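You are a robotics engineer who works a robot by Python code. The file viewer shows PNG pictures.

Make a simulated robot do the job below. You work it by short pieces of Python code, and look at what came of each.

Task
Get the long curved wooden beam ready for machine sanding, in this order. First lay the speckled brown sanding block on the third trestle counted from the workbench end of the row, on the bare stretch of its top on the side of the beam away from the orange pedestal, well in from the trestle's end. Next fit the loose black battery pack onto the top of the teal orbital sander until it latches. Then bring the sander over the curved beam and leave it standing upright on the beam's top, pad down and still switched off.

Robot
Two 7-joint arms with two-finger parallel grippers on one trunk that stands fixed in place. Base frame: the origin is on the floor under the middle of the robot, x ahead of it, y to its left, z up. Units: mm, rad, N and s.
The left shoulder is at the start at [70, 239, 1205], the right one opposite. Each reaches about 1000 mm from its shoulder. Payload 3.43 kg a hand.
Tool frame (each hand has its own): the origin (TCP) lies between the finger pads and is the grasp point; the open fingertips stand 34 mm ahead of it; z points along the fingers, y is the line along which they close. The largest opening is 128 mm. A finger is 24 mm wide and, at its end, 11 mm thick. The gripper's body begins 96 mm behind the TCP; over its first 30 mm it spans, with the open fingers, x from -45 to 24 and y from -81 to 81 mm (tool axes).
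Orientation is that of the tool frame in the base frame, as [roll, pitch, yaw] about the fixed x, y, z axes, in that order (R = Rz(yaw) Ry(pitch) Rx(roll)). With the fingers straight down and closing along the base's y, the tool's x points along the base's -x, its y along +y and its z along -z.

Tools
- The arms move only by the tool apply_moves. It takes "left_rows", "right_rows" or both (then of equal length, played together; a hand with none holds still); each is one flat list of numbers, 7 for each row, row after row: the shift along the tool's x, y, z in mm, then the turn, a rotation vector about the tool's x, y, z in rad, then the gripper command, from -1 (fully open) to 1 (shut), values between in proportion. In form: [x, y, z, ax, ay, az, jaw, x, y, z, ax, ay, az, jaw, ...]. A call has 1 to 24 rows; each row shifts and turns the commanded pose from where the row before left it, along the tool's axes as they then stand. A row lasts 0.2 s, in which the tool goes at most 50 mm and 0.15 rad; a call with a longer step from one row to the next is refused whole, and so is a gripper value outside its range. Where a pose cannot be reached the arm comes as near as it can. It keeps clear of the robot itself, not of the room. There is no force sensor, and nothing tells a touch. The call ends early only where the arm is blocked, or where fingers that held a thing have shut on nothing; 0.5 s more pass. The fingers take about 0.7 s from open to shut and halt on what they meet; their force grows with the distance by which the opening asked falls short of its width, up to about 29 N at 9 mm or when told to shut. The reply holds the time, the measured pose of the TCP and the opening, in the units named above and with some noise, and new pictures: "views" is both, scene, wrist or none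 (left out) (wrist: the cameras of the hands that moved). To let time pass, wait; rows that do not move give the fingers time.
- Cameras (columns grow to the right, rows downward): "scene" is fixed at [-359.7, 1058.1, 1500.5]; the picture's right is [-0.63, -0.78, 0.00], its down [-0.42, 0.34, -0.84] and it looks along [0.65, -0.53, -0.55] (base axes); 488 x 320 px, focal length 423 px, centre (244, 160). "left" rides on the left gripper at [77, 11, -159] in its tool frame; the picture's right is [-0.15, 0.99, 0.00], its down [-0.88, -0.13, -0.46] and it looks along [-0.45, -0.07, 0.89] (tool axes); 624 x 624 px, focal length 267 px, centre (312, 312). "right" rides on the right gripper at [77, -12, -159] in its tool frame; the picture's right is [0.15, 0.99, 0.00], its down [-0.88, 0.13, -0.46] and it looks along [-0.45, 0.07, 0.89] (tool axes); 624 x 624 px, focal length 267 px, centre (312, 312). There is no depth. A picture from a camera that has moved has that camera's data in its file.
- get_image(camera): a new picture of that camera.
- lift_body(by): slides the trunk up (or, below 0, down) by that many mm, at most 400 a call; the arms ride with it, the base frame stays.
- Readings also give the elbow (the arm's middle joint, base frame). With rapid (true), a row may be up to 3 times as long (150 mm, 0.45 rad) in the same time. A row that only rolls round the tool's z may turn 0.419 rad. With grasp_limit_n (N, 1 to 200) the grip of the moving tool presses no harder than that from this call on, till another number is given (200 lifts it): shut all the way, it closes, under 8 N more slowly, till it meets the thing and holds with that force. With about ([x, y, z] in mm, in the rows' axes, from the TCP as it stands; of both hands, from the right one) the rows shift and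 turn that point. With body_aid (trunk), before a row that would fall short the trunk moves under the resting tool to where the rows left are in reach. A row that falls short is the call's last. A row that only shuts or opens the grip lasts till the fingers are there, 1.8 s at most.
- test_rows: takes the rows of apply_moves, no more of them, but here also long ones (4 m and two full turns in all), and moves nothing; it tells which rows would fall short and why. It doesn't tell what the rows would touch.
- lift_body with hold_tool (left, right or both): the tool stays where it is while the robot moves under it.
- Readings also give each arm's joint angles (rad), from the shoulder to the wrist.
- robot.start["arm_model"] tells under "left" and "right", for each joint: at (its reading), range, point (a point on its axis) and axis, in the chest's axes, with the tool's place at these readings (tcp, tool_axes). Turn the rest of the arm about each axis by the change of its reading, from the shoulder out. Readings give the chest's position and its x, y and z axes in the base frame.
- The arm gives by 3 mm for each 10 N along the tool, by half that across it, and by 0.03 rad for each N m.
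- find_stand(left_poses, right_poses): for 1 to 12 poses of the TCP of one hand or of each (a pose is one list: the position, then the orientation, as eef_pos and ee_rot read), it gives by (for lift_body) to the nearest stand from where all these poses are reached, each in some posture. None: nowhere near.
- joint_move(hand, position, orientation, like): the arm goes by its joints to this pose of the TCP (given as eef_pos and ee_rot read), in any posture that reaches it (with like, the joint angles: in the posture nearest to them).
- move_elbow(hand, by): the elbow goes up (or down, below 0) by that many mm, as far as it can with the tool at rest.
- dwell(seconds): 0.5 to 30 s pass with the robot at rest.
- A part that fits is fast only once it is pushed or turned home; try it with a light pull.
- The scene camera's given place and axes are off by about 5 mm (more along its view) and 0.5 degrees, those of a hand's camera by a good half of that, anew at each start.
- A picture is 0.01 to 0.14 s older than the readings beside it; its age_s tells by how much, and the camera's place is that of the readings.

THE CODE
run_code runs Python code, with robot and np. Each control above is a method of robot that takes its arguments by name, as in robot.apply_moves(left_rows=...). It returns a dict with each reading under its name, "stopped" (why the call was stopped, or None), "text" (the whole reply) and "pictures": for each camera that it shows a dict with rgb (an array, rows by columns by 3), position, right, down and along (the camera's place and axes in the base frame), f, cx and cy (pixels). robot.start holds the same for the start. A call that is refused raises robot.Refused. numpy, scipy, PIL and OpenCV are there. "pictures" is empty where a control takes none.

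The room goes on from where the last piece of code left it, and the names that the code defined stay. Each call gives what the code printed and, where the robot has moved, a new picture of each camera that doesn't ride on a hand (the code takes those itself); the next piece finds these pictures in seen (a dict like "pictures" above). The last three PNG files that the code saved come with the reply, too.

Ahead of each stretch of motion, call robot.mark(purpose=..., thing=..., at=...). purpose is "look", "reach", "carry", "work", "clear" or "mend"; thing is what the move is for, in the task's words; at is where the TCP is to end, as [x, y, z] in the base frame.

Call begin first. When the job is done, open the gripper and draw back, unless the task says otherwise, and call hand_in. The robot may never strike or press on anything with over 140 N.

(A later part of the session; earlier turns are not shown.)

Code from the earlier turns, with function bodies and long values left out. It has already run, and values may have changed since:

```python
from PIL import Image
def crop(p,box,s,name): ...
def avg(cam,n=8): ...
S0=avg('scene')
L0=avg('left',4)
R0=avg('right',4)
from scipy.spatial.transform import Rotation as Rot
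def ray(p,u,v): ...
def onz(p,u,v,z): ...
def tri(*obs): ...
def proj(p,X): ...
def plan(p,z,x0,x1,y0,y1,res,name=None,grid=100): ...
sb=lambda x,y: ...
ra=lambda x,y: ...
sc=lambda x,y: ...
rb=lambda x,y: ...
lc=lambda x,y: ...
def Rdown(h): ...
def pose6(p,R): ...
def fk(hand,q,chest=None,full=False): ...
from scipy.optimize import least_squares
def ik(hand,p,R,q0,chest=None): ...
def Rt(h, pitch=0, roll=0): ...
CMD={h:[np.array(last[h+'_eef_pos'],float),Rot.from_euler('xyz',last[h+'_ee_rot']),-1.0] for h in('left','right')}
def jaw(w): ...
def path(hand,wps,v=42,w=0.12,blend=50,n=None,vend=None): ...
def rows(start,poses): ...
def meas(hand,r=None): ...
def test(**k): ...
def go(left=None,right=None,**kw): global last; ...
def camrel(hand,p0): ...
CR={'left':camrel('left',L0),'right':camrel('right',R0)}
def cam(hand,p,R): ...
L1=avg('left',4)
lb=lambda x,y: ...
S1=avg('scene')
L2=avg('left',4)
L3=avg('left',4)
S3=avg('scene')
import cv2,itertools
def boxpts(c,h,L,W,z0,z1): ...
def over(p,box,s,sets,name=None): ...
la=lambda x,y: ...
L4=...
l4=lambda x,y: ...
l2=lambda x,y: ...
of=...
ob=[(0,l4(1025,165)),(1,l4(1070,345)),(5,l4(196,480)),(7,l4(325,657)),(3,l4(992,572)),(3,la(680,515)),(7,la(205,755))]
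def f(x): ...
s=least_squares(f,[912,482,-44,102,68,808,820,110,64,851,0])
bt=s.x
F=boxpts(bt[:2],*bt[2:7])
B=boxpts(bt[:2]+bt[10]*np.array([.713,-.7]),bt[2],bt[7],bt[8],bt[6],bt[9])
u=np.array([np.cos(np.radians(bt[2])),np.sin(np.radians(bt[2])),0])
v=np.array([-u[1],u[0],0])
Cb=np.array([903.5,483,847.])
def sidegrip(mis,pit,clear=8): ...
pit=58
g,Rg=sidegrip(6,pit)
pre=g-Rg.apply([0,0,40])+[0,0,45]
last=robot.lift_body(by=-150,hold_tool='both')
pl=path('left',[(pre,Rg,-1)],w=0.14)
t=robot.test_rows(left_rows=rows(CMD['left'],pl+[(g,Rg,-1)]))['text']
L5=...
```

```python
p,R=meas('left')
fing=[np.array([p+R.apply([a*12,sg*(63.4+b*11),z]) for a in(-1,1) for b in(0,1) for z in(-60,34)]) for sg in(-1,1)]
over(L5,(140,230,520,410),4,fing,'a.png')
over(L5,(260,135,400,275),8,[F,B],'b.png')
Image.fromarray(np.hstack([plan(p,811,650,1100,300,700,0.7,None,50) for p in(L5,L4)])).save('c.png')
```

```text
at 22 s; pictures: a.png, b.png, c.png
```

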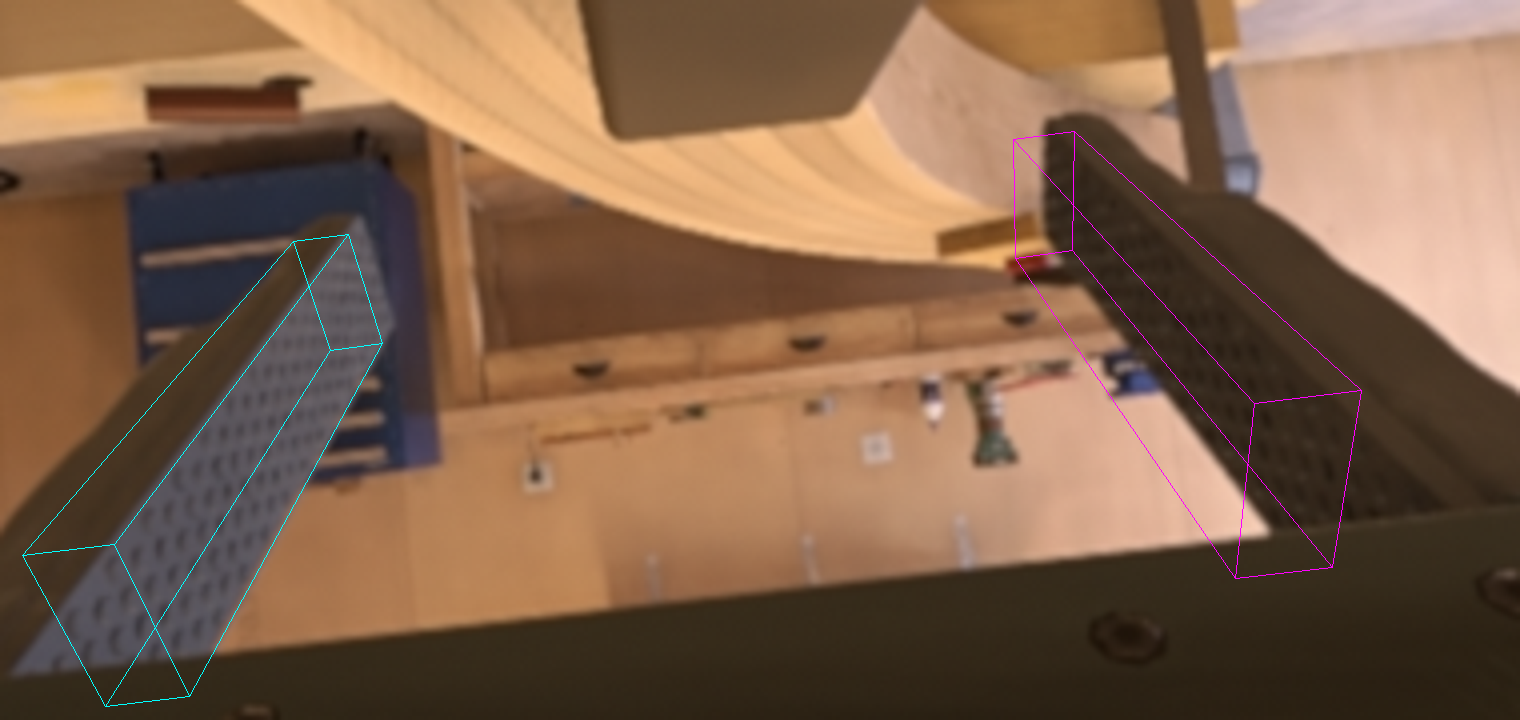

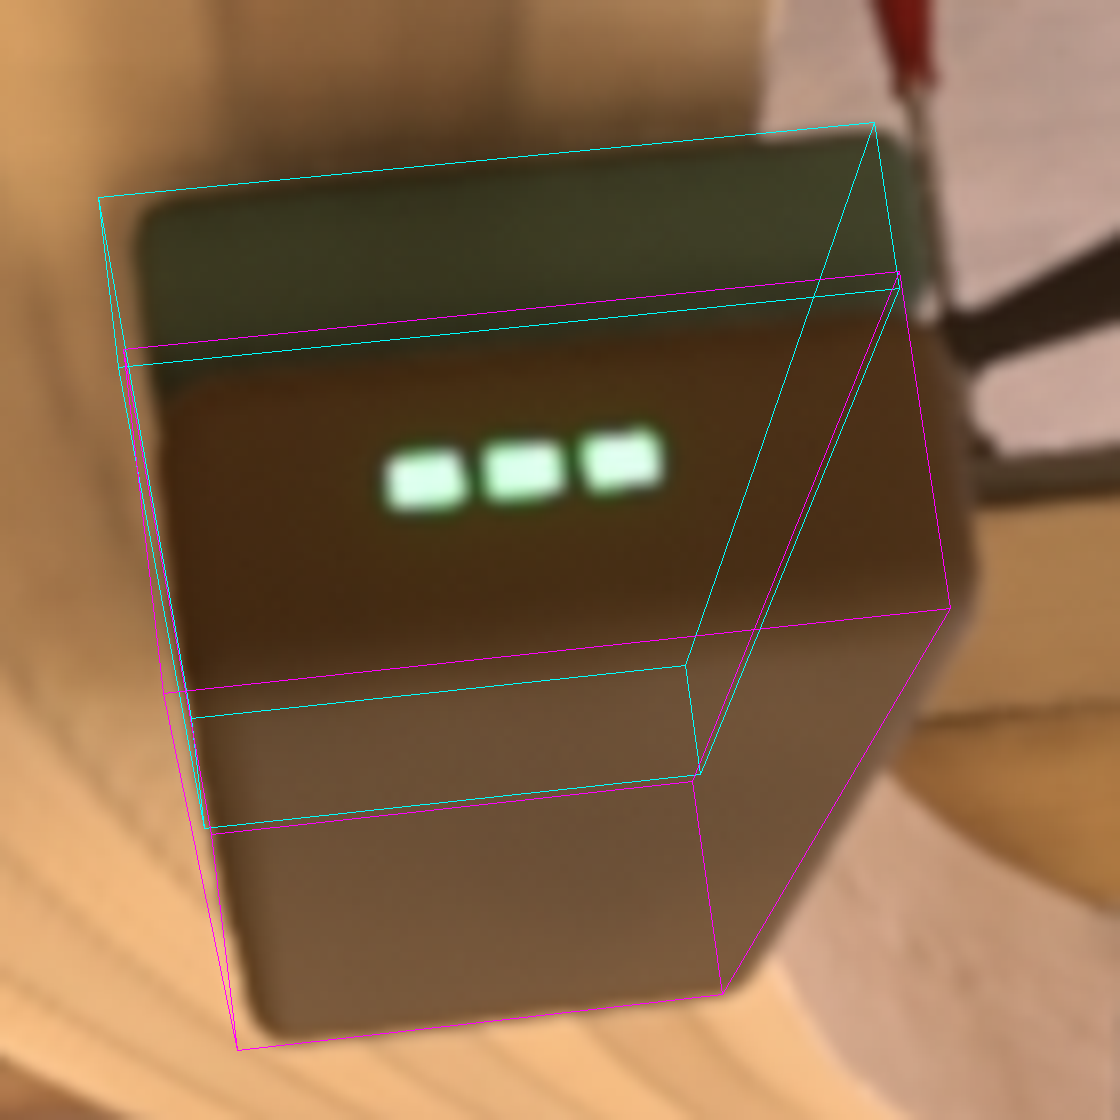

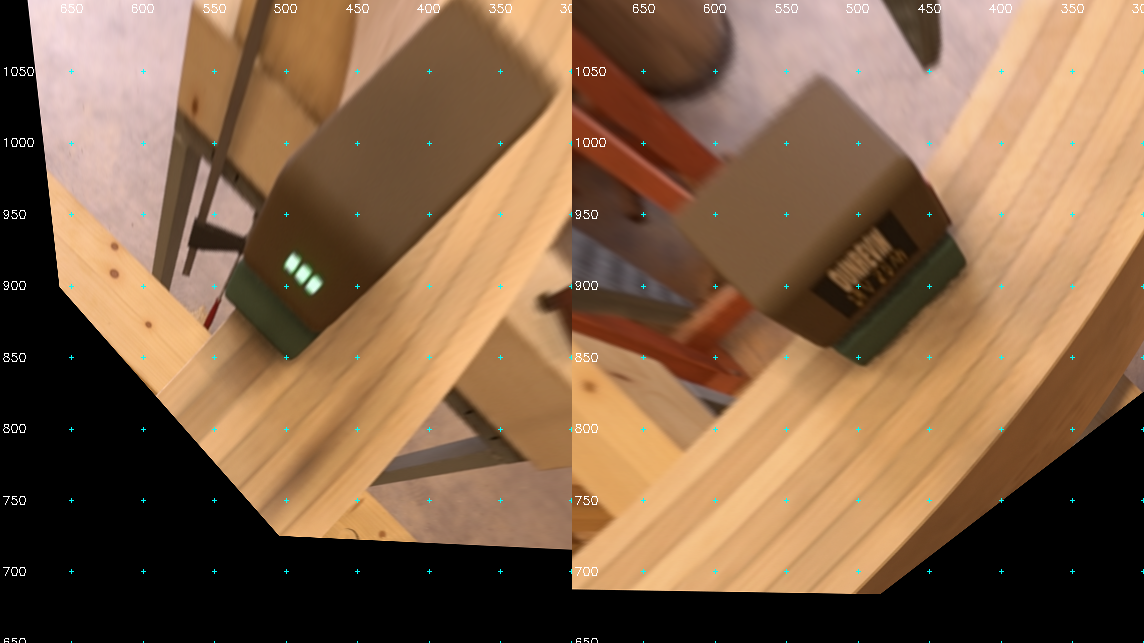

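```python
def tiles(items,half=14,s=10,cols=5,name='a.png'):
    T=[]
    for lab,(p,x,y) in items:
        M=np.array([[1/s,0,x-half+0.5/s-0.5],[0,1/s,y-half+0.5/s-0.5]])
        t=cv2.warpAffine(p['rgb'],M,(2*half*s,2*half*s),flags=cv2.INTER_CUBIC|cv2.WARP_INVERSE_MAP)
        cv2.drawMarker(t,(half*s,half*s),(0,255,255),cv2.MARKER_CROSS,12,1);cv2.putText(t,lab,(3,14),0,0.5,(255,255,255),1);t[0]=0;t[:,0]=0;T.append(t)
    while len(T)%cols:T.append(np.zeros_like(T[0]))
    Image.fromarray(np.vstack([np.hstack(T[i:i+cols]) for i in range(0,len(T),cols)])).save(name)
def blob(o,r=5,sign=-1):
    p,x,y=o;gI=p['rgb'][...,1].astype(float)
    for it in range(3):
        xi,yi=int(x),int(y);w=gI[yi-r:yi+r+1,xi-r:xi+r+1];w=sign*(w-np.median(np.r_[w[0],w[-1],w[:,0],w[:,-1]]));w=np.clip(w-0.4*w[r-1:r+2,r-1:r+2].max(),0,None)
        from scipy.ndimage import label
        lab,_=label(w>0);w=w*(lab==lab[r,r])
        if w.sum()==0:break
        Y,X=np.mgrid[yi-r:yi+r+1,xi-r:xi+r+1]+.5;x,y=(w*X).sum()/w.sum(),(w*Y).sum()/w.sum()
    return p,x,y
h2=lambda p,x,y:(p,x/2,y/2);s3=lambda x,y:(S0,x/3,y/3)
TR={'A':[blob(s3(683,459),7),blob(h2(L1,107,349),18),blob(h2(R0,736,581),9),blob(h2(L0,437,742),8)],
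'K1':[blob(h2(L5,886,147),9),blob(la(825,162),4),blob(sb(140,740),4)],
'K2':[blob(h2(L5,1025,163),11),blob(h2(L1,578,685),5),blob(s3(262,428),4),blob(h2(L2,580,733),4)],
'K3':[blob(h2(L5,1032,204),8),blob(h2(L1,577,703),4),blob(s3(248,414),3),blob(h2(L2,577,750),4)],
'K4':[blob(h2(L1,1016,584),6),blob(h2(L2,1090,621),6),blob(h2(L4,935,511),4)],
'K5':[(L0,180+427/5,50+375/5),h2(L3,679,207),(S3,190+690/8,200+610/8)],
'Sc':[(L0,180+440/5,50+735/5),h2(L3,436,475)],
'C1':[(L0,180+92/5,50+470/5),(S3,190+957/8,200+402/8)],
'C2':[(L0,180+268/5,50+92/5),(S3,190+970/8,200+735/8)],
'M1':[rb(80,452),sc(775,517),lc(142,480)],
'M2':[rb(510,80),sc(790,755),lc(262,170)],
'LED':[blob((L5,260+523/8,135+470/8),5,1),la(512,315),sb(481,362)],
'D1':[blob(s3(524,729),4),blob(h2(L0,742,452),6)],'D2':[blob(s3(466,743),4),blob(h2(L0,791,462),6)],
'K6':[blob(h2(L5,918,390),5),blob(s3(265,317),3)],
'H1':[h2(L1,130,711),h2(L2,78,765),s3(610,279)]}
tiles([(k,o) for k,os in TR.items() for o in os],half=12,s=7,cols=8)
FT={'left':[((12,-1),h2(L5,459,568)),((-12,-1),h2(L5,477,623)),((12,1),h2(L5,802,518)),((-12,1),h2(L5,802,578))],
'right':[((12,-1),h2(R0,460,518)),((-12,-1),h2(R0,460,576)),((12,1),h2(R0,799,567)),((-12,1),h2(R0,783,622))]}
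tiles([(h,o) for h in FT for k,o in FT[h]]+[('L4',(L4,)+o[1:]) for k,o in FT['left']],cols=4,name='b.png')
```

```text
at 22 s; pictures: a.png, b.png
```

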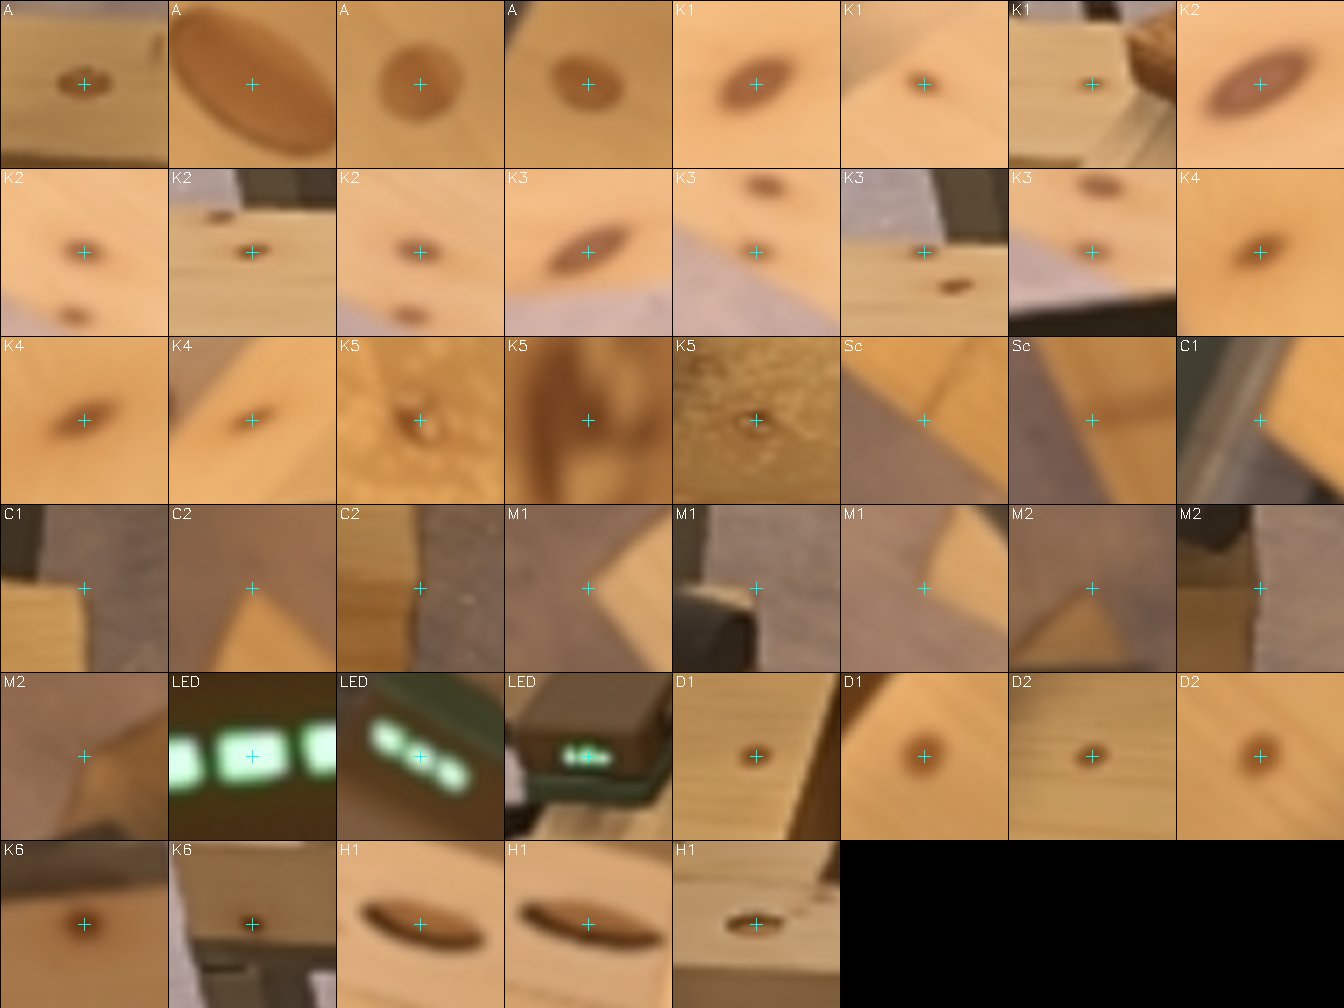

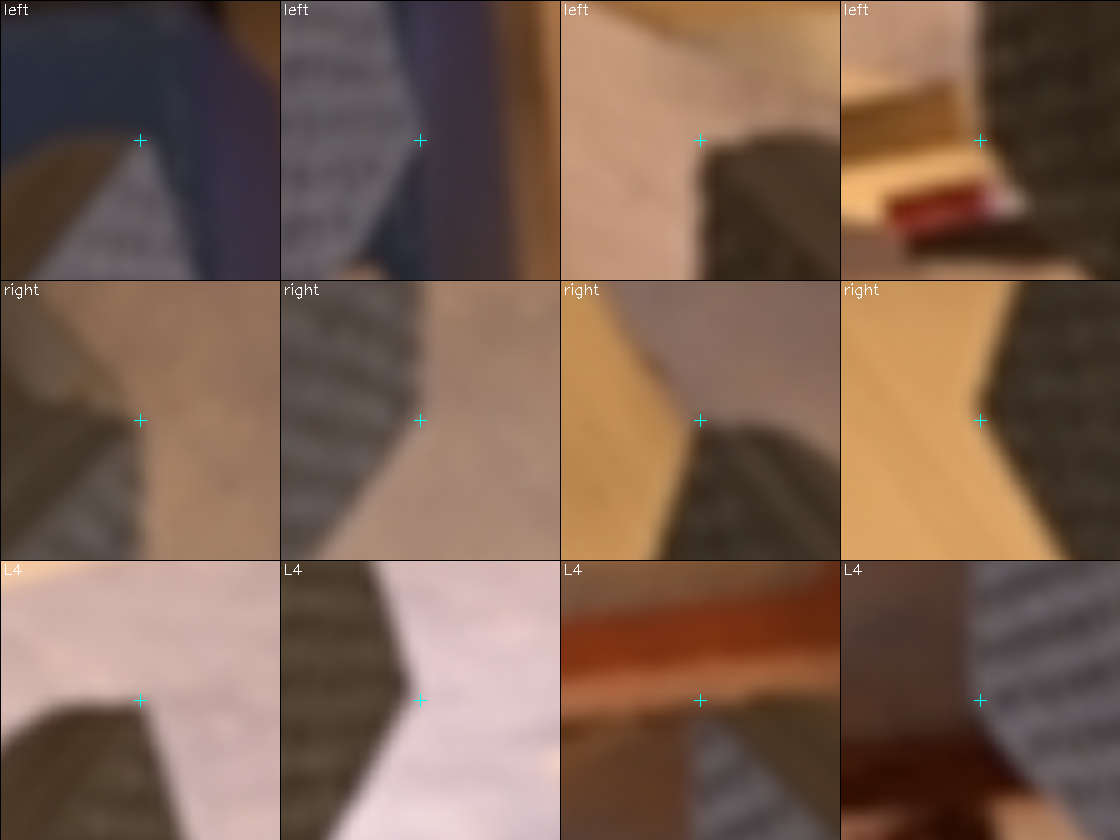

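```python
for p_ in(S0,S1,S3):p_['name']='scene'
for p_ in(L0,L1,L2,L3,L4,L5):p_['name']='left'
R0['name']='right'
NM=['scene','left','right']
def corr(p,c):
    M=np.array([p['right'],p['down'],p['along']]).T
    M=Rot.from_matrix(M).as_matrix()
    M2=M@Rot.from_rotvec(c[3:6]).as_matrix()
    q=dict(p);q['position']=p['position']+M@c[:3];q['right'],q['down'],q['along']=M2.T;return q
FT['left']=[((12,-1),(L5,230,284)),((-12,-1),(L5,238,311)),((12,1),(L5,400.7,259.3)),((-12,1),(L5,400.8,289.5))]
TOP=['A','K1','K2','K3','K5','Sc','C1','C2','M1','M2']
def BA(usek=False):
    keys=list(TR);X0=np.array([tri(*TR[k])[0] for k in keys])
    def f(x):
        C=x[:18].reshape(3,6);k1=x[18];fo=x[19:21];zt=x[21];X=x[22:].reshape(-1,3);r=[]
        def pr(p,P_):
            uv=proj(corr(p,C[NM.index(p['name'])]),P_)
            if p['name']!='scene':
                d=(uv-312)/267.1;uv=312+267.1*d*(1+k1*(d@d))
            return uv
        for k,P_ in zip(keys,X):
            for o in TR[k]:
                dist=np.linalg.norm(P_-o[0]['position']);sg=np.hypot(0.35,0.7*o[0]['f']/dist)
                r+=list((pr(o[0],P_)-o[1:])/sg)
        for h,w in(('left',63.4),('right',63.9)):
            c=dict(CR[h],f=267.1,cx=312,cy=312,name=h)
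            for (a,sg),o in FT[h]: r+=list((pr(c,[a+fo[0],sg*w,34+fo[1]])-o[1:])/0.8)
        r+=[(P_[2]-zt)/1.0 for k,P_ in zip(keys,X) if k in TOP]
        r+=list(C[0]/[5,5,8,.009,.009,.009])+list(C[1]/[3,3,4,.005,.005,.005])+list(C[2]/[3,3,4,.005,.005,.005])+[k1/(0.05 if usek else 1e-5),fo[0]/2,fo[1]/2]
        return np.array(r)
    s=least_squares(f,np.r_[np.zeros(21),618,X0.ravel()],x_scale='jac',loss='soft_l1')
    C=s.x[:18].reshape(3,6)
    print('cost',round(s.cost,1),'k1',round(s.x[18],4),'fo',s.x[19:21],'ztop',s.x[21]);
    for n,c in zip(NM,C):print(n,c[:3],np.round(np.degrees(c[3:]),2).tolist())
    print({k:P_ for k,P_ in zip(keys,s.x[22:].reshape(-1,3))});print(s.fun)
    return C
_=BA(True);CC=BA(False)
```

```text
cost 14.4 k1 -0.0015 fo [ 1.2 -0.9] ztop 613.6340791592376
scene [4.9 1.5 1. ] [0.01, 0.02, 0.34]
left [-2.   1.3  3.4] [-0.13, -0.18, 0.02]
right [-2.6  0.4  1.6] [-0.25, -0.14, -0.11]
{'A': array([771.1, 218.4, 613.6]), 'K1': array([1110.7,  549.8,  613.7]), 'K2': array([1205.2,  613. ,  613.6]), 'K3': array([1255.8,  611.9,  613.6]), 'K4': array([ 952.9, 1141.9,  616.8]), 'K5': array([191.8, 495.8, 613.8]), 'Sc': array([320.2, 473.2, 613.9]), 'C1': array([203. , 355.1, 613.7]), 'C2': array([ 99.5, 458.3, 612.9]), 'M1': array([584.1, -72.8, 612.8]), 'M2': array([479.6,  30.3, 615.1]), 'LED': array([862.1, 518.7, 843.7]), 'D1': array([399.2, 678.4, 694. ]), 'D2': array([416.1, 727. , 694.3]), 'K6': array([1681.1,  429.4,  546.4]), 'H1': array([1314.3,  -41.5,  609.5])}
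[ 0.5 -0.1  0.3 -0.4  0.2  1.1 -0.5 -0.   0.1  0.1 -0.2 -0.3 -0.   0.1
 -0.1 -0.1  0.2 -0.3 -0.2 -0.3 -0.2  0.2 -0.2 -0.1  0.2 -0.2 -0.2 -0.
  0.   0.5  0.2 -0.4 -0.3 -0.   0.   0.6 -0.6  0.1  0.   0.4  0.4  0.9
  0.5  0.  -0.2 -0.3 -0.   0.1 -0.   0.1  0.3 -0.4 -0.  -1.8  0.5 -0.3
 -1.4 -0.  -1.6  0.6 -1.3 -0.1 -0.1  0.5  1.1 -0.3 -0.2 -0.  -0.2 -0.1
 -0.9 -0.1  0.2  0.   0.1  0.1  0.3  0.1  0.2  0.2  0.  -0.2  0.1 -0.3
  0.4 -0.4 -0.   0.7  1.4  0.2 -0.3 -0.5  0.7  0.9 -0.  -0.3 -0.2  0.3
  0.3 -0.4 -0.   1.1  0.3 -0.4 -0.8 -0.1 -0.   0.1 -0.  -0.   0.2  0.2
  0.1 -0.7 -0.8  1.4  1.   0.3  0.1  0.   0.   0.7 -0.7  0.4  0.8 -0.5
 -0.6  0.1 -0.9  0.1  0.4 -0.9 -0.5 -0.4 -0.   0.6 -0.4]
cost 14.5 k1 -0.0 fo [ 1.4 -1.2] ztop 613.6252049863836
scene [5.  1.5 1.1] [0.01, 0.02, 0.34]
left [-2.   1.3  2.9] [-0.12, -0.19, 0.02]
right [-2.5  0.4  1.3] [-0.25, -0.15, -0.11]
{'A': array([771.2, 218.3, 613.6]), 'K1': array([1110.6,  549.7,  613.7]), 'K2': array([1205.2,  612.8,  613.6]), 'K3': array([1255.8,  611.7,  613.6]), 'K4': array([ 953. , 1141.8,  616.6]), 'K5': array([191.7, 495.7, 613.8]), 'Sc': array([320.1, 473. , 613.9]), 'C1': array([203. , 355. , 613.7]), 'C2': array([ 99.5, 458.2, 612.9]), 'M1': array([584.1, -72.9, 612.8]), 'M2': array([479.6,  30.2, 615. ]), 'LED': array([862.5, 518.4, 843.3]), 'D1': array([399. , 678.4, 694.2]), 'D2': array([416. , 726.9, 694.4]), 'K6': array([1682.2,  428.9,  545.7]), 'H1': array([1315.9,  -42.5,  608.5])}
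[ 0.4 -0.1  0.2 -0.4  0.2  1.1 -0.4  0.   0.1  0.1 -0.1 -0.3 -0.1  0.1
 -0.1 -0.1  0.1 -0.3 -0.2 -0.4 -0.2  0.2 -0.2 -0.2  0.2 -0.1 -0.1 -0.
 -0.1  0.5  0.2 -0.4 -0.3 -0.  -0.   0.6 -0.6  0.1  0.   0.4  0.5  1.
  0.5  0.1 -0.1 -0.3 -0.   0.1  0.   0.1  0.2 -0.4 -0.  -1.8  0.5 -0.3
 -1.4 -0.  -1.7  0.5 -1.3 -0.1 -0.1  0.5  1.1 -0.3 -0.1  0.1 -0.2 -0.2
 -1.   0.   0.2  0.   0.1  0.1  0.3  0.1  0.2  0.2  0.  -0.2  0.1 -0.3
  0.4 -0.3 -0.   0.7  1.4  0.2 -0.2 -0.5  0.7  0.9 -0.1 -0.3 -0.3  0.3
  0.3 -0.4 -0.   1.1  0.3 -0.4 -0.8 -0.1 -0.1  0.  -0.  -0.   0.2  0.3
  0.1 -0.8 -0.8  1.4  1.   0.3  0.1  0.   0.   0.7 -0.7  0.4  0.7 -0.4
 -0.7  0.1 -0.8  0.1  0.3 -0.9 -0.5 -0.4 -0.   0.7 -0.6]
at 22 s; pictures: none, as the robot has not moved
```

```python
def cc(p): return corr(p,CC[NM.index(p['name'])])
def co(o): return (cc(o[0]),)+tuple(o[1:])
def shot(c,n=4):
    p=avg(c,n);p['name']=c;return p
l5=lambda x,y:(L5,260+x/8,135+y/8)
of2=[(i,co(o)) for i,o in of+[(0,l5(130,205)),(2,l5(905,122)),(1,l5(152,375)),(3,l5(925,300))]]
ob2=[(i,co(o)) for i,o in ob+[(0,l5(150,385)),(2,l5(945,305)),(1,l5(188,695)),(3,l5(988,612)),(5,l5(255,1047)),(7,l5(745,995))]]
def f(x):
    F=boxpts(x[:2],x[2],x[3],x[4],x[5],x[6]);B=boxpts(x[:2],x[2],x[7],x[8],x[6],x[9])
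    return np.concatenate([proj(o[0],F[i])-o[1:] for i,o in of2]+[proj(o[0],B[i])-o[1:] for i,o in ob2])
s=least_squares(f,bt[:10]);print(s.x,s.fun);bt=s.x
F=boxpts(bt[:2],*bt[2:7]);B=boxpts(bt[:2],bt[2],bt[7],bt[8],bt[6],bt[9])
print('block bot',tri(*map(co,(sb(490,870),lb(668,25),ra(728,198)))),tri(*map(co,(sb(675,765),lb(218,90),ra(368,232)))))
print('block top',tri(*map(co,(sb(198,660),lb(716,712)))),tri(*map(co,(sb(372,562),lb(358,757),ra(300,768)))))
# beam height: match the grain across the beam between views
from scipy.ndimage import map_coordinates,gaussian_filter1d
def prof(p,c,z):
    T=np.arange(-55,55,.5);o=[]
    for a in np.arange(-10,11,2):
        uv=proj(cc(p),np.array([c[0],c[1],z])+T[:,None]*v+a*u)-.5
        o.append(map_coordinates(p['rgb'][...,1].astype(float),[uv[:,1],uv[:,0]],order=1))
    o=np.mean(o,0);return gaussian_filter1d(o,2)-gaussian_filter1d(o,20)
for c,pa,pb in[((790,515),L1,L4),((790,515),L5,L4),((790,515),L2,L4),((640,675),L1,L4),((640,675),L1,L0),((590,740),L1,L0),((590,740),L1,L2)]:
    zs=np.arange(795,825,.5);sc_=[np.corrcoef(prof(pa,c,z),prof(pb,c,z))[0,1] for z in zs];print(c,zs[np.argmax(sc_)],round(max(sc_),2))
```

```text
[905.2 481.  -45.3 103.4  65.2 813.7 829.7 106.6  65.5 857.9] [ 0.6  0.6 -0.5 -0.1  1.1  1.  -0.5  1.   0.3 -0.2  0.   1.6 -0.9 -0.
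 -0.4 -0.6 -1.2  1.2  0.4 -0.5 -0.4  0.3  0.4  0.9  0.5  0.4 -0.2 -1.5
 -0.7  0.6  1.  -2.2 -1.2  0.4  0.5  0.1  0.1  0.3  1.5 -0.3  0.2 -1.7
 -1.1 -1.7  0.4  0.8 -0.2  0.4 -0.1  0.2  0.5 -0.4]
block bot (array([664. , 622.8, 812.1]), [1.0, 1.4, 1.6]) (array([680.5, 561.5, 811.2]), [1.0, 1.2, 1.1])
block top (array([767.7, 649.2, 838.4]), [1.6, 1.6]) (array([784.8, 589.7, 837. ]), [0.8, 1.5, 2.2])
(790, 515) 809.5 0.94
(790, 515) 811.0 0.7
(790, 515) 823.0 0.58
numpy/lib/_function_base_impl.py:3065: RuntimeWarning: invalid value encountered in divide
  c /= stddev[:, None]
numpy/lib/_function_base_impl.py:3066: RuntimeWarning: invalid value encountered in divide
  c /= stddev[None, :]
(640, 675) 795.0 nan
(640, 675) 799.5 0.78
(590, 740) 803.5 0.97
(590, 740) 798.0 0.66
at 22 s; pictures: none, as the robot has not moved
```

```python
def sync(hand='left'): CMD[hand]=[*meas(hand),CMD[hand][2]]
sync()
Cb=np.array([bt[0],bt[1],847.5]);g,Rg=sidegrip(5.5,58,8);print(g)
pl=path('left',[(g,Rg,-1)],v=25)
t=robot.test_rows(left_rows=rows(CMD['left'],pl))['text'];print(t,len(pl))
if 'every row' in t:
    robot.mark(purpose='reach',thing='loose black battery pack',at=g.tolist())
    go(left=pl)
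    L6=shot('left');over(cc(L6),(0,0,624,624),2,[F,B],'a.png')
```

```text
[883.2 476.  847.5]
every row is in reach 6
t: 24.5
left_eef_pos: [881.8, 477.9, 846.2]
left_ee_rot: [-3.135, 1.011, 2.446]
left_gripper_width: 126.8
left_joint angles: [1.26, 0.703, -0.85, 0.567, 1.899, -1.084, -1.148]
left_elbow: [402.2, 498.3, 971.3]
right_eef_pos: [599.7, 48.9, 1100.2]
right_ee_rot: [-3.14, -0.002, 3.141]
right_gripper_width: 127.8
right_joint angles: [2.066, 0.093, -1.573, 1.244, -1.115, 1.763, -1.946]
right_elbow: [449.3, -245.6, 1259.4]
left joints allow a turn about the tool's z of: [1.745, -4.189]
trunk travel left (down, up): [-535.0, 405.0]
chest position: [5.1, 0.5, 1054.9]
chest axes: [[1.0, 0.0, -0.0048], [0.0, 1.0, -0.0019], [0.0048, 0.0019, 1.0]]
left err [-1.4  1.9 -1.3] [-0.1  0.2 -0.3]
at 24 s; pictures: scene, a.png
```

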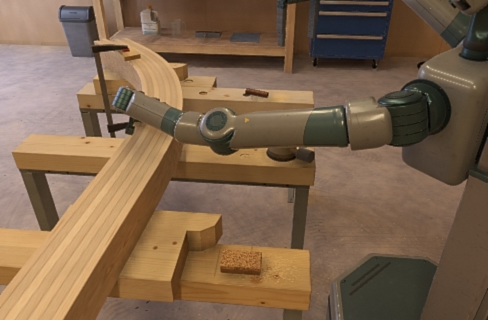

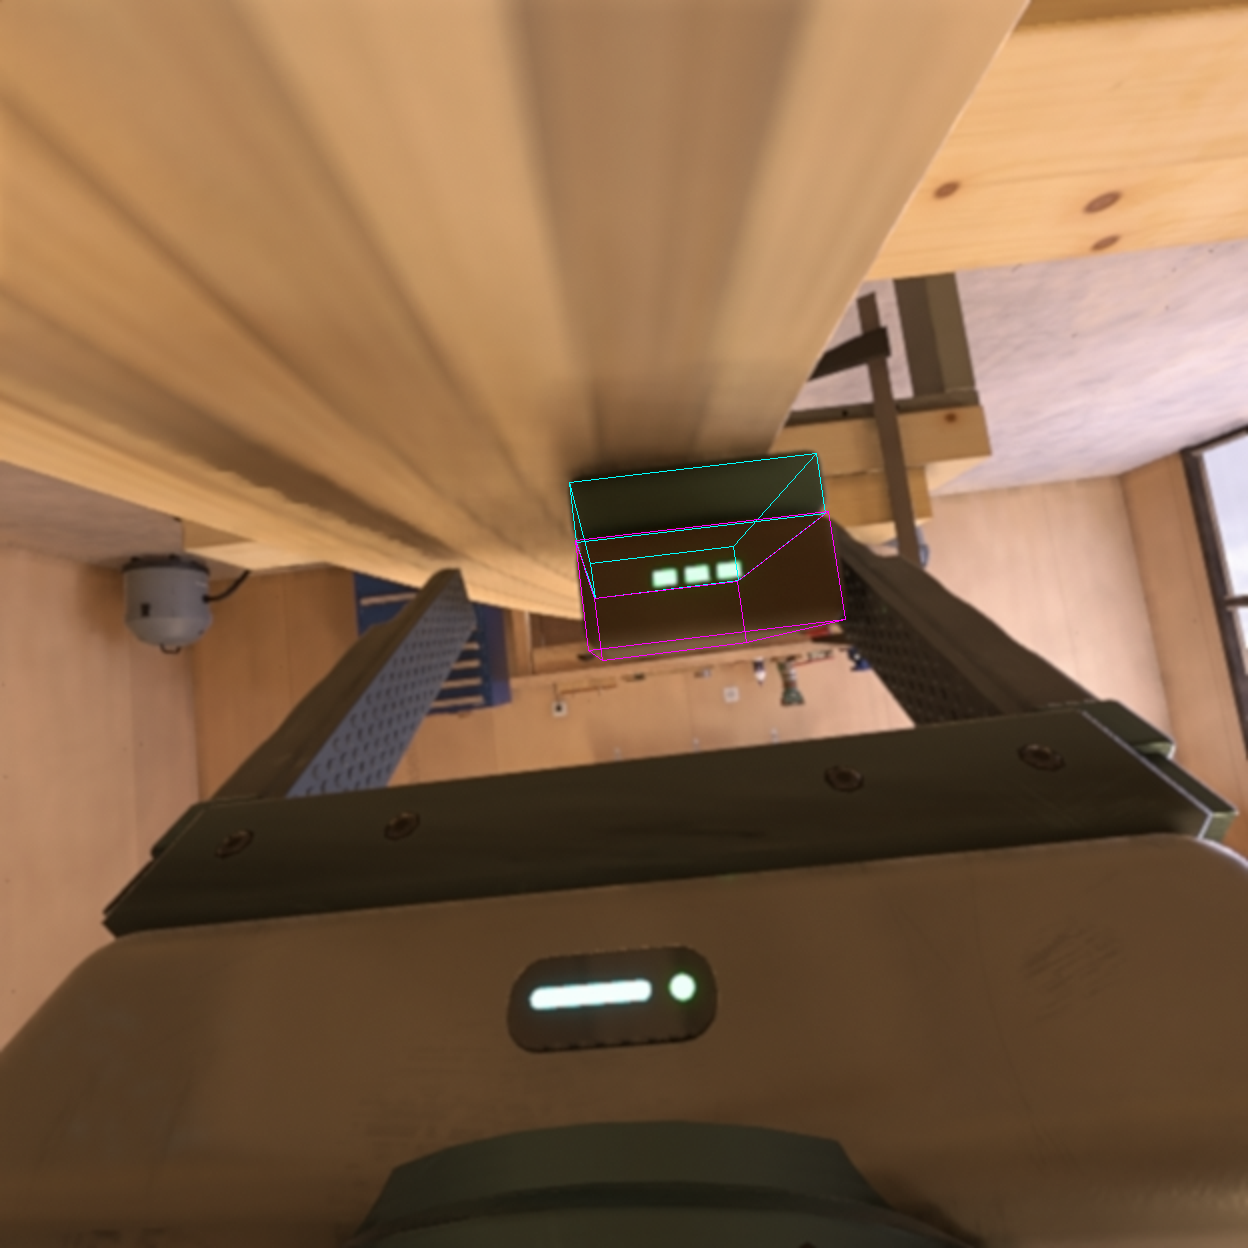

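```python
go(left=[(g,Rg,jaw(104)),(g,Rg,jaw(80)),(g,Rg,1.0)])
L7=shot('left');crop(L7,(0,0,624,624),2,'a.png');crop(L7,(230,210,400,350),7,'b.png')
```

```text
t: 26.1
left_eef_pos: [882.7, 477.3, 845.4]
left_ee_rot: [-3.138, 1.012, 2.449]
left_gripper_width: 67.7
left_joint angles: [1.262, 0.702, -0.848, 0.567, 1.894, -1.08, -1.145]
left_elbow: [401.8, 496.9, 971.9]
right_eef_pos: [599.7, 48.7, 1100.1]
right_ee_rot: [-3.14, -0.002, 3.141]
right_gripper_width: 127.8
right_joint angles: [2.066, 0.093, -1.573, 1.244, -1.115, 1.763, -1.946]
right_elbow: [445.2, -246.1, 1260.9]
left joints allow a turn about the tool's z of: [1.745, -4.189]
trunk travel left (down, up): [-535.0, 405.0]
chest position: [5.1, 0.4, 1054.8]
chest axes: [[1.0, 0.0, -0.0048], [0.0, 1.0, -0.0018], [0.0048, 0.0018, 1.0]]
left err [-0.5  1.3 -2.1] [-0.1  0.1 -0. ]
at 26 s; pictures: scene, a.png, b.png
```

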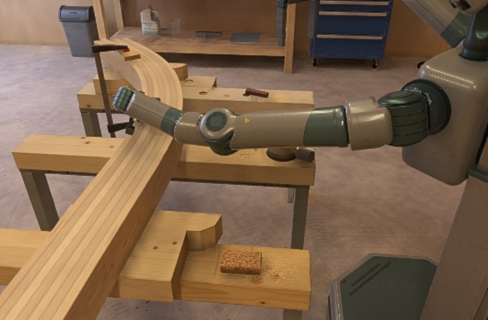

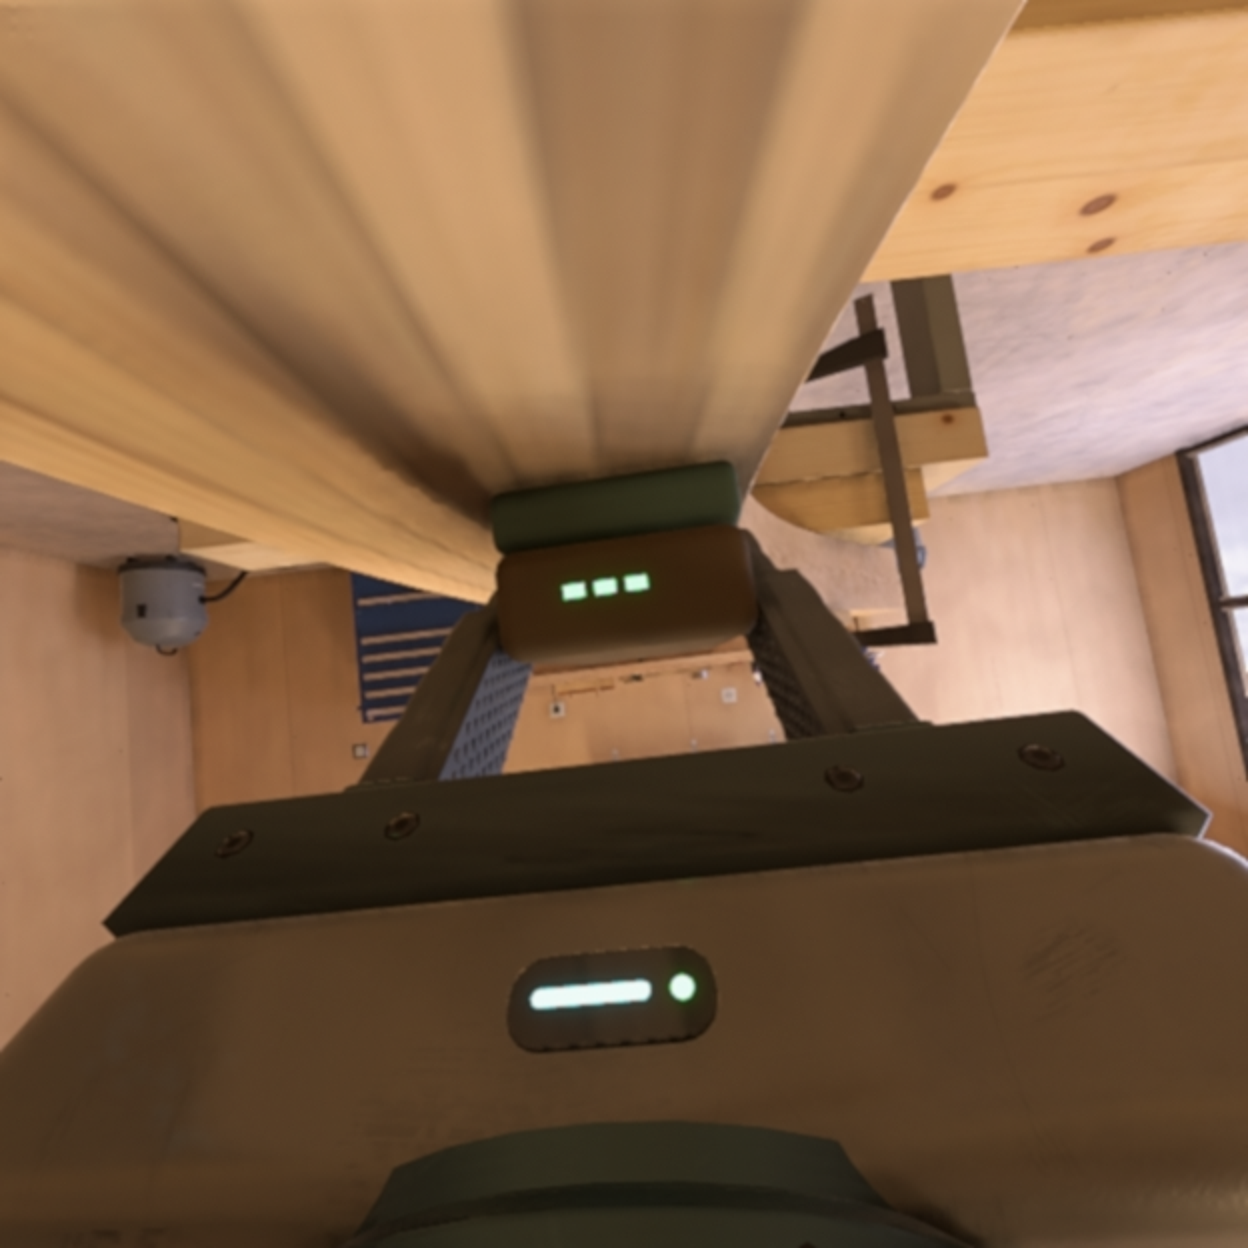

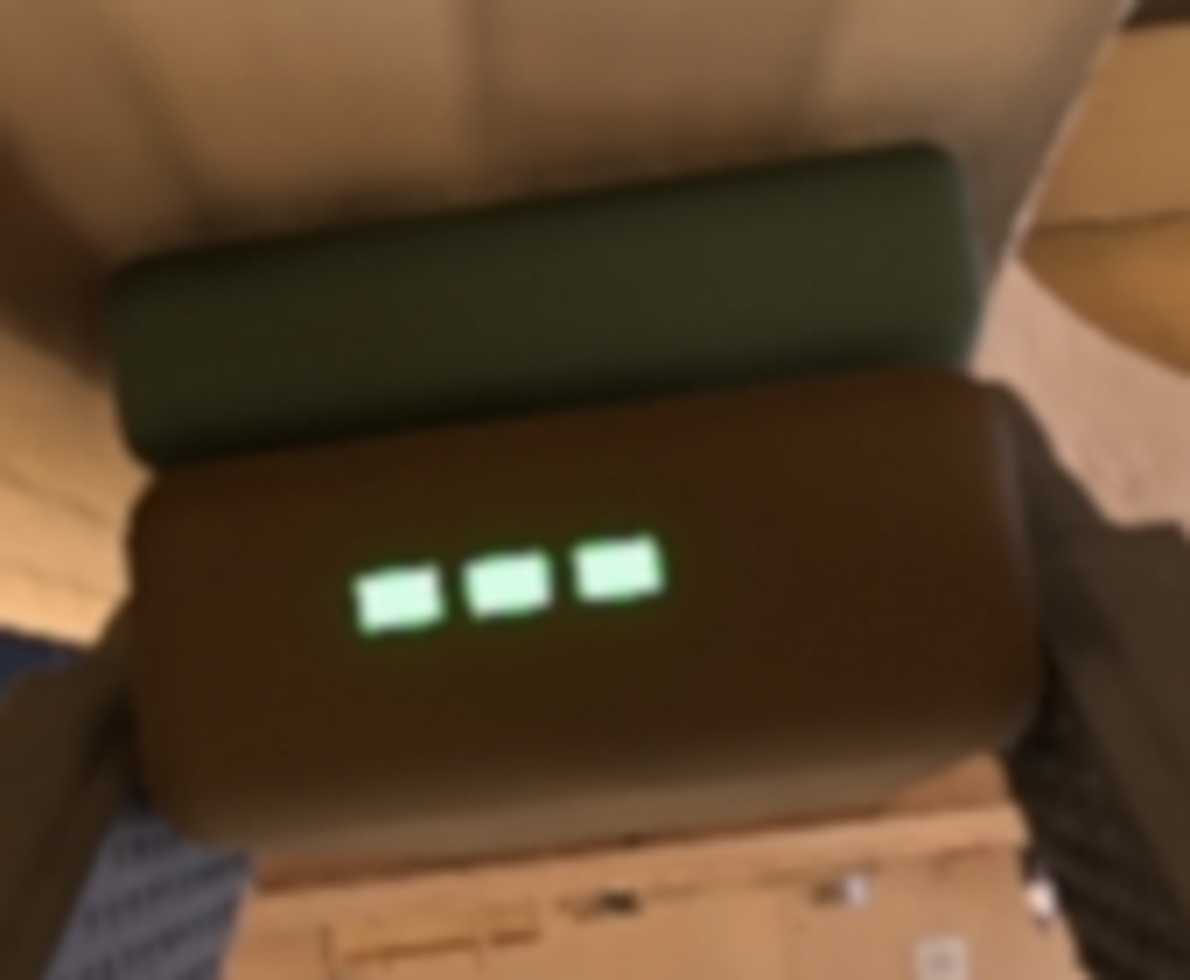

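```python
print('sander top ctr',tri(*map(co,(sc(403,248),rb(502,790)))))
print('corners',tri(*map(co,(sc(460,325),rb(630,605),lc(315,650)))),tri(*map(co,(sc(570,272),rb(375,605),lc(160,690)))))
print('pad',[onz(*co(rb(x,y)),620) for x,y in [(292,705),(712,705),(502,483)]])
print('cap',[onz(*co(rb(x,y)),728) for x,y in [(355,610),(650,610),(368,960),(636,960),(502,578),(502,992)]])
robot.mark(purpose='carry',thing='loose black battery pack',at=[620,50,772])
pl=path('left',[(g+[-3,-3,22],Rg,1),(g+[-30,-35,42],Rt(-36,58),1)],v=25)
t=robot.test_rows(left_rows=rows(CMD['left'],pl))['text'];print(t,len(pl))
if 'every row' in t:
    go(left=pl)
    L8=shot('left');crop(L8,(230,210,400,350),7,'b.png')
    for p_ in(L7,L8):print(blob((p_,230+508/7,210+583/7),7,1)[1:])
```

```text
sander top ctr (array([633.9,  53.6, 737.1]), [1.5, 1.5])
corners (array([587.3,  76. , 737.6]), [0.4, 0.8, 0.8]) (array([597.2,  17.7, 731.6]), [0.4, 1.3, 1.0])
pad [array([642.1,  -7.6, 620. ]), array([624.2, 112.4, 620. ]), array([574.5,  43.6, 620. ])]
cap [array([598.4,  12.5, 728. ]), array([588.2,  81.1, 728. ]), array([681.6,  25.6, 728. ]), array([671.5,  92.7, 728. ]), array([586.3,  45.6, 728. ]), array([684.8,  60.4, 728. ])]
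every row is in reach 5
t: 28.4
left_eef_pos: [853.4, 443.4, 887.1]
left_ee_rot: [-3.141, 1.013, 2.51]
left_gripper_width: 67.7
left_joint angles: [1.225, 0.887, -0.979, 1.058, 1.833, -0.892, -0.733]
left_elbow: [346.8, 554.1, 973.1]
right_eef_pos: [601.8, 49.9, 1100.3]
right_ee_rot: [-3.14, -0.002, 3.141]
right_gripper_width: 127.8
right_joint angles: [2.066, 0.093, -1.573, 1.244, -1.115, 1.765, -1.946]
right_elbow: [445.2, -246.1, 1260.9]
left joints allow a turn about the tool's z of: [2.269, -3.84]
trunk travel left (down, up): [-535.0, 405.0]
chest position: [5.5, 0.8, 1054.4]
chest axes: [[1.0, 0.0, -0.0051], [0.0, 1.0, -0.0022], [0.0051, 0.0022, 1.0]]
left err [ 0.2  2.4 -2.4] [-0.  -0.  -0.2]
(np.float64(302.5995745085455), np.float64(293.4547410207041))
(np.float64(302.63117238571334), np.float64(293.3668144495465))
at 28 s; pictures: scene, b.png
```

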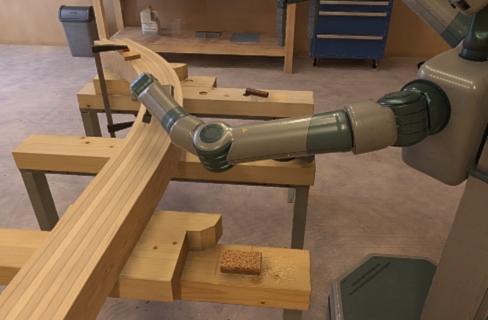

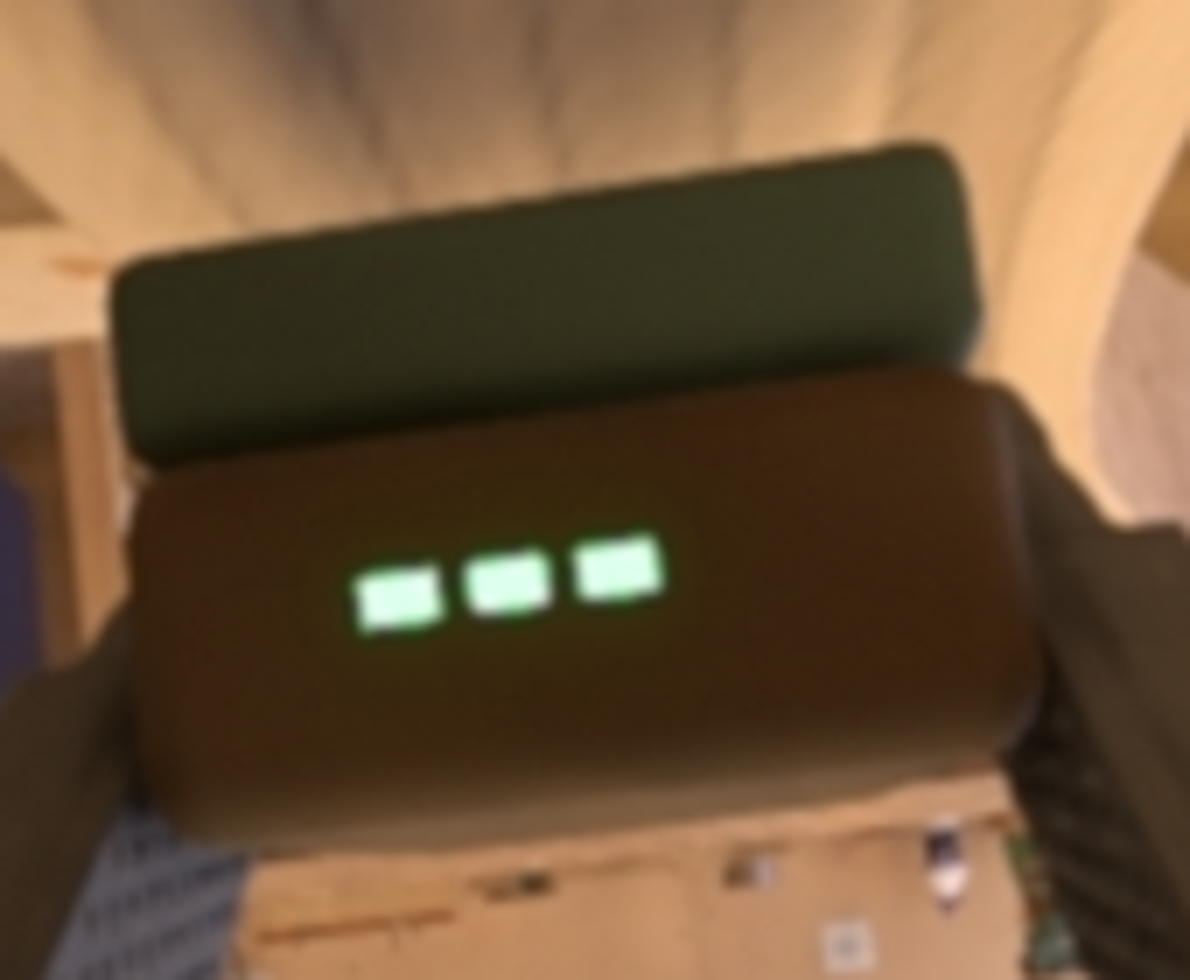

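```python
Rs=Rt(8.6,58);hov=np.array([621,49,802.])
pl=path('left',[(np.array([740,270,885]),Rt(-15,58),1),(hov+[0,0,50],Rs,1),(hov,Rs,1)],v=38,blend=60)
t=robot.test_rows(left_rows=rows(CMD['left'],pl+[(hov-[0,0,40],Rs,1)]))['text'];print(t,len(pl))
q=np.array(last['left_joint angles']);ch=last['chest position']
for p,R,j in pl[::3]+pl[-1:]:
    q,e=ik('left',p,R,q,ch);pts=fk('left',q,ch,full=True)[2];print(p.round(),np.round(q,2).tolist(),round(e,1),pts[3].round(),pts[5].round())
R1=shot('right')
if 'every row' in t:
    go(left=pl)
    L9=shot('left');R2=shot('right');S4=shot('scene');crop(L9,(0,0,624,624),2,'a.png');crop(R2,(240,140,390,300),7,'b.png')
    print(blob((L9,230+508/7,210+583/7),7,1)[1:])
```

```text
every row is in reach 16
[845. 429. 889.] [1.21, 0.91, -1.0, 1.14, 1.78, -0.84, -0.63] 0.0 [345. 559. 972.] [ 680.  542. 1014.]
[789. 344. 887.] [1.05, 0.97, -0.91, 1.66, 1.12, -0.81, 0.2] 0.0 [311. 576. 941.] [ 606.  425. 1012.]
[730. 251. 882.] [0.95, 0.84, -0.85, 2.02, 0.61, -1.17, 0.76] 0.0 [330. 541. 895.] [ 536.  296. 1007.]
[678. 156. 868.] [0.93, 0.59, -0.94, 2.19, 0.29, -1.61, 1.03] 0.0 [380. 455. 849.] [479. 165. 993.]
[628.  61. 852.] [0.94, 0.29, -1.1, 2.19, 0.02, -1.99, 1.19] 0.0 [417. 335. 819.] [429.  36. 977.]
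[621.  49. 802.] [0.87, 0.28, -1.17, 2.14, -0.07, -1.94, 1.25] 0.0 [400. 329. 793.] [423.  19. 927.]
[621.  49. 802.] [0.87, 0.28, -1.17, 2.14, -0.07, -1.94, 1.25] 0.0 [400. 329. 793.] [423.  19. 927.]
t: 32.8
left_eef_pos: [620.3, 50.9, 797.9]
left_ee_rot: [3.136, 1.017, -2.993]
left_gripper_width: 67.7
left_joint angles: [1.014, 0.328, -1.351, 2.142, 0.044, -1.946, 1.449]
left_elbow: [426.9, 349.7, 842.1]
right_eef_pos: [600.0, 47.9, 1099.5]
right_ee_rot: [-3.14, -0.002, 3.141]
right_gripper_width: 127.8
right_joint angles: [2.066, 0.089, -1.573, 1.239, -1.115, 1.765, -1.946]
right_elbow: [446.4, -243.0, 1259.9]
left joints allow a turn about the tool's z of: [5.76, -2.443]
trunk travel left (down, up): [-535.0, 405.0]
chest position: [4.7, 0.7, 1054.7]
chest axes: [[1.0, 0.0, -0.0046], [0.0, 1.0, -0.0004], [0.0046, 0.0004, 1.0]]
left err [-0.7  1.9 -4.1] [ 0.2 -0.2  0.2]
(np.float64(302.6764033357245), np.float64(292.8703819942611))
at 33 s; pictures: scene, a.png, b.png
```

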